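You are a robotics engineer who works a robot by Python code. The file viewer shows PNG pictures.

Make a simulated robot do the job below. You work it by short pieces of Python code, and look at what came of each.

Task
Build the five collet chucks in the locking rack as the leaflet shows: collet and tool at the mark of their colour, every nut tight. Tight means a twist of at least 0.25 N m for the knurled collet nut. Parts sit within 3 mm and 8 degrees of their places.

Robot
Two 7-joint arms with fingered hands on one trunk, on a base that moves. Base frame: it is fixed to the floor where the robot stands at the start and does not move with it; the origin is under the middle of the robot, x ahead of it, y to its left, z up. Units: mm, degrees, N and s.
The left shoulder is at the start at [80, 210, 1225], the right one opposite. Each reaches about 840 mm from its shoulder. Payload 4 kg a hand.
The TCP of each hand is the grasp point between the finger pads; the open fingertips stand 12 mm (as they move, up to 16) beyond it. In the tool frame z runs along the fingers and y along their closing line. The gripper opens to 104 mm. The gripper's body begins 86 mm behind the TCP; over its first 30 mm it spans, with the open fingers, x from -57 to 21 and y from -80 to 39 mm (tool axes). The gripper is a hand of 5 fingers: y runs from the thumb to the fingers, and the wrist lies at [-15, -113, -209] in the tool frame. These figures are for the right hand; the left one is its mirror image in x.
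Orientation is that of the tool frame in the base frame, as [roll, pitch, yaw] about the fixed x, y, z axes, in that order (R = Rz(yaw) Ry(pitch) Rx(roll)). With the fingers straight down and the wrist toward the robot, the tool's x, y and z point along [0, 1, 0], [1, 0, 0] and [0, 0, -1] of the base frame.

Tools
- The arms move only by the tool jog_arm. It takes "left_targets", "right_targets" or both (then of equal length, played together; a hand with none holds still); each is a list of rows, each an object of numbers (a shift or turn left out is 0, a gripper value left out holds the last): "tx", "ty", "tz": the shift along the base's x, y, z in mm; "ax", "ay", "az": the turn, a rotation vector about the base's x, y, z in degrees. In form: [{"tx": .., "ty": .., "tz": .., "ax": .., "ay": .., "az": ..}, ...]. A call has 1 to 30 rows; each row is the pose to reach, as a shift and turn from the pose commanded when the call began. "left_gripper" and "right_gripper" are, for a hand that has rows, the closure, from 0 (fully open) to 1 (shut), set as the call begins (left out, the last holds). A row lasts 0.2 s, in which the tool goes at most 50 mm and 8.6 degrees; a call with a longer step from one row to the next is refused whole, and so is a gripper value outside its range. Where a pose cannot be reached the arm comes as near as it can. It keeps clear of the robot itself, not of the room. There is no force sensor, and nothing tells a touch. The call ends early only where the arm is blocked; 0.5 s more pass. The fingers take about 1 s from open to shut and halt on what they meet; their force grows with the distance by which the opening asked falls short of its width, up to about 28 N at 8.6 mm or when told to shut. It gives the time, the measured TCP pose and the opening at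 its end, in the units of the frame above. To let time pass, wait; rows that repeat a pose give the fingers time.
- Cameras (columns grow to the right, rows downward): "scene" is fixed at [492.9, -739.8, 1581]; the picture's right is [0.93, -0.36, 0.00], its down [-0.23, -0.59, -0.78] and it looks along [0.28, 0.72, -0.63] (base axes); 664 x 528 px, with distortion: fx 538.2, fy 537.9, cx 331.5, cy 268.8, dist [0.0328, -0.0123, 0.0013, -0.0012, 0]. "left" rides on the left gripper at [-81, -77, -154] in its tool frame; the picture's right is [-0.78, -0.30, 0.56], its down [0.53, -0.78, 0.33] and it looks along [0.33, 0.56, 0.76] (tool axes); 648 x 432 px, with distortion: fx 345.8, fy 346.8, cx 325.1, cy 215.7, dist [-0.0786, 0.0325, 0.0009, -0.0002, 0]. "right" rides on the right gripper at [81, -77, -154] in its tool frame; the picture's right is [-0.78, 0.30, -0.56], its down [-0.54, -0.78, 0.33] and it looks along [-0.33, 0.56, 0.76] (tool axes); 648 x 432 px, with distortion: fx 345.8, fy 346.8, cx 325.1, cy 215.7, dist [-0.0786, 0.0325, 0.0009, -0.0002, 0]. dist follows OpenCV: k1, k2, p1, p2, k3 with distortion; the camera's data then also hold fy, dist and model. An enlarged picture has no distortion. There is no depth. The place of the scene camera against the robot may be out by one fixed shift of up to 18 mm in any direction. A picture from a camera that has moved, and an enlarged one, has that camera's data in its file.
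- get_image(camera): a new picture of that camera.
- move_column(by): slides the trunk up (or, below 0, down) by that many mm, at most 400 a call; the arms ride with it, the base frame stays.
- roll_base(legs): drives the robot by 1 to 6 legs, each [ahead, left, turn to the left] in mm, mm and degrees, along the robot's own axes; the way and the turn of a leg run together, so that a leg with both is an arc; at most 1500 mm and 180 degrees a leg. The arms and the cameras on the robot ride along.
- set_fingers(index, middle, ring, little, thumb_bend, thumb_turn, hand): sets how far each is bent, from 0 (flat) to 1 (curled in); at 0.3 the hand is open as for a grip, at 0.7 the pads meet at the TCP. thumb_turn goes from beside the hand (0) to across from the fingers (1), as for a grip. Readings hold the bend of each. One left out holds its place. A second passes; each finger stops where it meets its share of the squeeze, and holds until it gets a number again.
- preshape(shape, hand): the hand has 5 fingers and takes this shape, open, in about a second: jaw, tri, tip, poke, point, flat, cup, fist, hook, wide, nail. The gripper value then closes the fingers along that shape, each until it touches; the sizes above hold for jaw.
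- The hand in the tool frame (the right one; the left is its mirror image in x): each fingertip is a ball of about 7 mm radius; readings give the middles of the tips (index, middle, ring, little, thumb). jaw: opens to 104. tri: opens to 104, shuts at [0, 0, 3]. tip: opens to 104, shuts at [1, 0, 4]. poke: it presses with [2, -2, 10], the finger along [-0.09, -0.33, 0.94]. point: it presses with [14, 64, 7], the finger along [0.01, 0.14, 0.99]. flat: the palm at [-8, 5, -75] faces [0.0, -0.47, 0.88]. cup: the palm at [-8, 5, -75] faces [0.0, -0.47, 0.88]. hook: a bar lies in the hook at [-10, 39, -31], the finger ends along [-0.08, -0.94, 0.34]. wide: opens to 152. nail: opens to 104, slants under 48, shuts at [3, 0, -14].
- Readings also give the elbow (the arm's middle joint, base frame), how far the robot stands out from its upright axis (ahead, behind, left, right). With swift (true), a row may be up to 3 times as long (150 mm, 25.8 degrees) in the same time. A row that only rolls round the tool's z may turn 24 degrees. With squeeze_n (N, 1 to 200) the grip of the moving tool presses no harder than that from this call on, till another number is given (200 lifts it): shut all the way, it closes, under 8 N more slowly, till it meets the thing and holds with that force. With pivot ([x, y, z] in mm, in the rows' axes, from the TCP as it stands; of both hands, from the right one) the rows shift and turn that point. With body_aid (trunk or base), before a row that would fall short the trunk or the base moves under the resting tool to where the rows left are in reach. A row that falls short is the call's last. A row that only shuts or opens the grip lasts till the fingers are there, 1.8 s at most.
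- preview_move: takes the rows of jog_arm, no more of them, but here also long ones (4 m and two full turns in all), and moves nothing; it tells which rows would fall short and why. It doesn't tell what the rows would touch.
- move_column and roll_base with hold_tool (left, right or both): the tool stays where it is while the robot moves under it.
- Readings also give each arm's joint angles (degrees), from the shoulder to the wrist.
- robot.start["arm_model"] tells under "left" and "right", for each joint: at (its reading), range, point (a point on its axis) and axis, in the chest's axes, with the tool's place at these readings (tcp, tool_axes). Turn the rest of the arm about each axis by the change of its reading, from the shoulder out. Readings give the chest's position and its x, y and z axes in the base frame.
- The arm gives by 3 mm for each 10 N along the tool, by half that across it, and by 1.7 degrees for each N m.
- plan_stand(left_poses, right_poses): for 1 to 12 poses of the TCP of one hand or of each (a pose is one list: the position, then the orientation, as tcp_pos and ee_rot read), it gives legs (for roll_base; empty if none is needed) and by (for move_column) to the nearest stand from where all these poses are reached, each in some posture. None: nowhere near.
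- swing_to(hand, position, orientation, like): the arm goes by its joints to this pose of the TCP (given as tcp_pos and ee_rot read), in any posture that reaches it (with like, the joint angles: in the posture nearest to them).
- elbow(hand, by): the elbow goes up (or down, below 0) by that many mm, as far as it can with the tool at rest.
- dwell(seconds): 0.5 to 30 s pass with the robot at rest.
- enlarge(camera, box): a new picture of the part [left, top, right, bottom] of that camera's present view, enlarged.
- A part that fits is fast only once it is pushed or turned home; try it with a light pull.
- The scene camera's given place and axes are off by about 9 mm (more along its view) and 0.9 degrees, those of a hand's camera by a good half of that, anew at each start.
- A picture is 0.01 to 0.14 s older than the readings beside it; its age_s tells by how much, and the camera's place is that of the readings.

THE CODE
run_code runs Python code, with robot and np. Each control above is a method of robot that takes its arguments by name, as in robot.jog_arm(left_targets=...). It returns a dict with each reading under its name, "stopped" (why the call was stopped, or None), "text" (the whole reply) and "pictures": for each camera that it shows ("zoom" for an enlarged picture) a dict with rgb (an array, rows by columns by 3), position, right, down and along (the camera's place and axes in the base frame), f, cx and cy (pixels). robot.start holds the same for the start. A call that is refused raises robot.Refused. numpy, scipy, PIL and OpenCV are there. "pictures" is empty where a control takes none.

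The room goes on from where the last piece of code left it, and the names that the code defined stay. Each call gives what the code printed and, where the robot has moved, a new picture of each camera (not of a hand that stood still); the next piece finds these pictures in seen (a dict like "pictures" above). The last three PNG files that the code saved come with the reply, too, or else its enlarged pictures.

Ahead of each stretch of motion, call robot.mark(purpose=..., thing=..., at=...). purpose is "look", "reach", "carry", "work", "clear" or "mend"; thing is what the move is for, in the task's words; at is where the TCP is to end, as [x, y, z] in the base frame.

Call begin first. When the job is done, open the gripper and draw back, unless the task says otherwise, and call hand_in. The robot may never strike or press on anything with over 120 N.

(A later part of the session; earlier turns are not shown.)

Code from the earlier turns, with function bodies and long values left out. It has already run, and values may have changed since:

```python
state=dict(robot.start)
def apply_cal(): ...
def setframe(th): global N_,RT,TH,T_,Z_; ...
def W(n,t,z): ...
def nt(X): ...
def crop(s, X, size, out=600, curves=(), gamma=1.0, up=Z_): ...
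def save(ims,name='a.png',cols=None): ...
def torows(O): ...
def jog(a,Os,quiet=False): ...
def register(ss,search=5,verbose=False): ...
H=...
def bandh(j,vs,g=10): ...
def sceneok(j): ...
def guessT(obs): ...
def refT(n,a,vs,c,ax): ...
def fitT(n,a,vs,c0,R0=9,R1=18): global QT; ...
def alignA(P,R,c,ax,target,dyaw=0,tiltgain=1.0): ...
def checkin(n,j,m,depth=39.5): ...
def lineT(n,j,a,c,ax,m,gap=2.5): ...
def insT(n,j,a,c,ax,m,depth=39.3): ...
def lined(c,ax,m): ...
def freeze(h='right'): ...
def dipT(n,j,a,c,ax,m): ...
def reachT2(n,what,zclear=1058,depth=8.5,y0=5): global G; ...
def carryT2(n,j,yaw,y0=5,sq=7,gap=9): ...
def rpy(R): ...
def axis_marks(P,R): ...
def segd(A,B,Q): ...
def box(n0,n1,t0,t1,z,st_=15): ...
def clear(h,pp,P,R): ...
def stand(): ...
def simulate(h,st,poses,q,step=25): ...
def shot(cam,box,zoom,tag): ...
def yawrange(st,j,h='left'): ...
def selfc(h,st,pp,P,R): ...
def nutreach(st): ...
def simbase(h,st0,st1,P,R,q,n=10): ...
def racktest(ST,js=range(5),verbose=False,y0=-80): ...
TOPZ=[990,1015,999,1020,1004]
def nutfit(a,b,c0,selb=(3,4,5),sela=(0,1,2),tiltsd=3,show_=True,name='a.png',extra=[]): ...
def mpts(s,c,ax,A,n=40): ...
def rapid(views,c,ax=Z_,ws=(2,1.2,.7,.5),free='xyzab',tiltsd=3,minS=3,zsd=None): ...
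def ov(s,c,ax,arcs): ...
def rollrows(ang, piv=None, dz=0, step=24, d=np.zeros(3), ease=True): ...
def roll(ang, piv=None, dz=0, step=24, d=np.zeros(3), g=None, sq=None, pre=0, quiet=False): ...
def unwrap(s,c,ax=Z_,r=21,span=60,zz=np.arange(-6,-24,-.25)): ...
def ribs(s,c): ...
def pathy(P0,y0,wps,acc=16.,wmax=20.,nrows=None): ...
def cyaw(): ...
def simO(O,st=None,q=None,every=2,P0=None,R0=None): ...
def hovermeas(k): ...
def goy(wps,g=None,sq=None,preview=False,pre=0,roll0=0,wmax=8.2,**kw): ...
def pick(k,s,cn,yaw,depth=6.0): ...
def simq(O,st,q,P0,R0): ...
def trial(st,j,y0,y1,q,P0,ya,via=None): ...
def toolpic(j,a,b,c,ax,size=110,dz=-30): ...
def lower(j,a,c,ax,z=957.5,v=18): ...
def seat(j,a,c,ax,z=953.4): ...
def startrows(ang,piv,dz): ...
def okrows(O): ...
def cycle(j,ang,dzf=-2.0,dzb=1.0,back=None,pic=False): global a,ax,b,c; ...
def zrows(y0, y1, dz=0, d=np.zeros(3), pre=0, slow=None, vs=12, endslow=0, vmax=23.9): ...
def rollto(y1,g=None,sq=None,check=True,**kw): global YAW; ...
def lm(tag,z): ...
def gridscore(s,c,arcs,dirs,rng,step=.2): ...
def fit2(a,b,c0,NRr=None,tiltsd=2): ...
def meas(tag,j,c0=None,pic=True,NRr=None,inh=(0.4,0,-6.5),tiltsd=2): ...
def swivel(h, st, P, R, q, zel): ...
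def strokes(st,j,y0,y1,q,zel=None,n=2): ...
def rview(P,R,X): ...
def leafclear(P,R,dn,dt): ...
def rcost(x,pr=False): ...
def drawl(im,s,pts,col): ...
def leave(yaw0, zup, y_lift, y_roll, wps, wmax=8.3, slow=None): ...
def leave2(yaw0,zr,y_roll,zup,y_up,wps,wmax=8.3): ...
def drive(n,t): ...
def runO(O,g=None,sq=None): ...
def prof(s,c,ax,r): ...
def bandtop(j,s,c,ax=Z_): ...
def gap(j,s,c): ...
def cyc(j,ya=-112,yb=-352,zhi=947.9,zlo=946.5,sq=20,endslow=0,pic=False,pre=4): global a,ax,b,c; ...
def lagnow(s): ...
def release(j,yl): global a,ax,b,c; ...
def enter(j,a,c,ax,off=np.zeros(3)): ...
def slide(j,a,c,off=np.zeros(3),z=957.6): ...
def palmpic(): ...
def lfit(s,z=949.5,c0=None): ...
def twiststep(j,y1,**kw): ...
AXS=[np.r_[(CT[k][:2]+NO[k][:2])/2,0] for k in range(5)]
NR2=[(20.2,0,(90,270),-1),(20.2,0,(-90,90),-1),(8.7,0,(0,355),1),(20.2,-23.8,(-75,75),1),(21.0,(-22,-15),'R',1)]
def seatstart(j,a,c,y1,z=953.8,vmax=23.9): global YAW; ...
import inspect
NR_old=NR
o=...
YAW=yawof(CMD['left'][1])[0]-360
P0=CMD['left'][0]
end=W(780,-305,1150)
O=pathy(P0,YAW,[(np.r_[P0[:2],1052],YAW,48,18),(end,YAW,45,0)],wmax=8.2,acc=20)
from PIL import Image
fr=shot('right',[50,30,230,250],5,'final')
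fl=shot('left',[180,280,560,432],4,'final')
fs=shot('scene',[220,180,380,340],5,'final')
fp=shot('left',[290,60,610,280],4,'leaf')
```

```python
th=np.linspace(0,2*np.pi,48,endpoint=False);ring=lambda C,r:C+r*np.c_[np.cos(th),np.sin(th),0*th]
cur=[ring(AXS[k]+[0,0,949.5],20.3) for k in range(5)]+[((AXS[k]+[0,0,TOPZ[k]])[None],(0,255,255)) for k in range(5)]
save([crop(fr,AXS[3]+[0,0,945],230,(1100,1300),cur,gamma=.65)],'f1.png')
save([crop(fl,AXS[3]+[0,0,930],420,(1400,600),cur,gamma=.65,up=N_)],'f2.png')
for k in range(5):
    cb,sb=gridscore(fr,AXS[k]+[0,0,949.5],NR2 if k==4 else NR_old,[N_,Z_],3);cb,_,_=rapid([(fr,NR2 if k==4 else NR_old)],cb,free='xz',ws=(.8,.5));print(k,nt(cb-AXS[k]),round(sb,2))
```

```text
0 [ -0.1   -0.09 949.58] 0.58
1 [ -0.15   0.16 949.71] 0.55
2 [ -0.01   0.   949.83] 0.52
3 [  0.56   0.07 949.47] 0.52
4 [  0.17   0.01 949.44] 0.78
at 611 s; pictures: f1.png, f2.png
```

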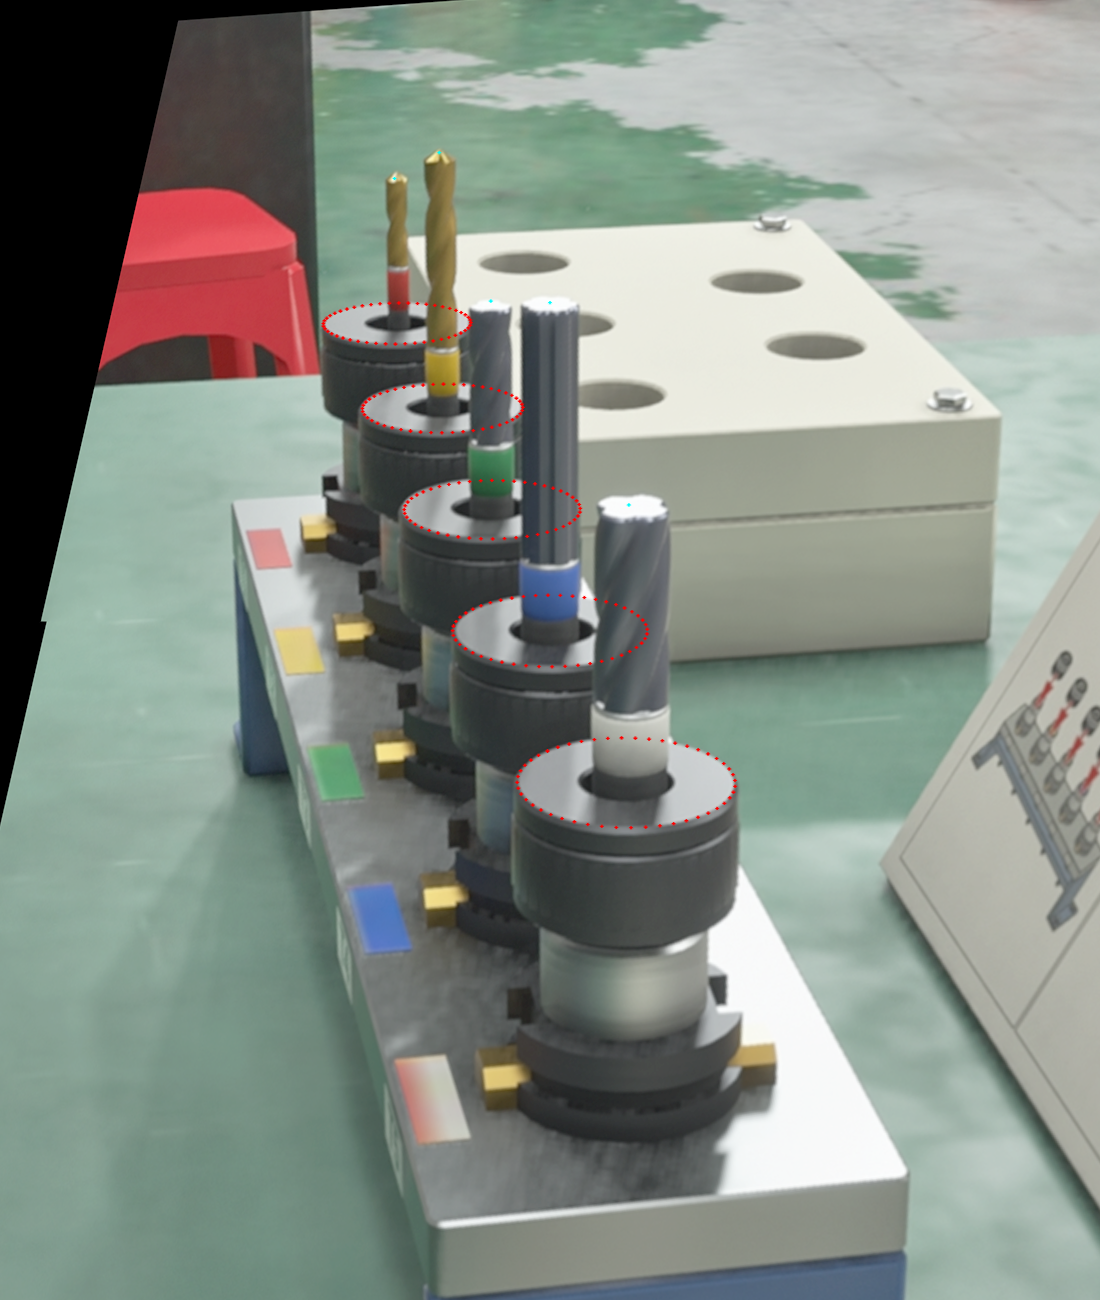

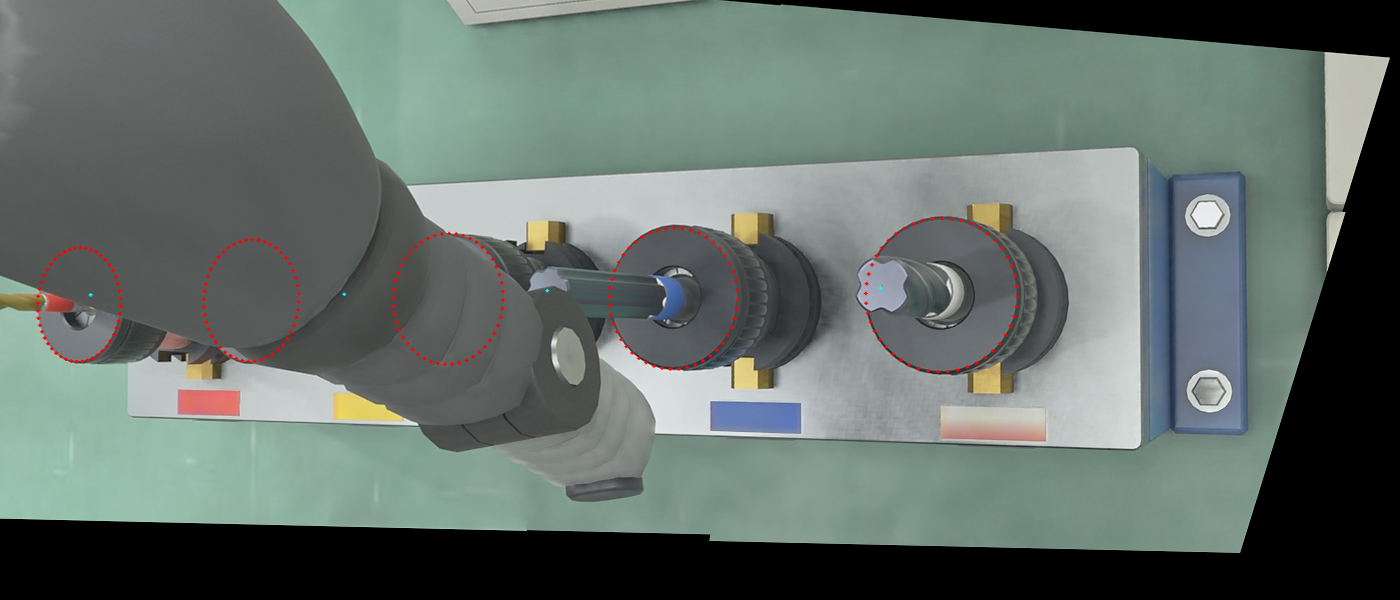

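Request:
hand_in()

```text
Handed in.
```

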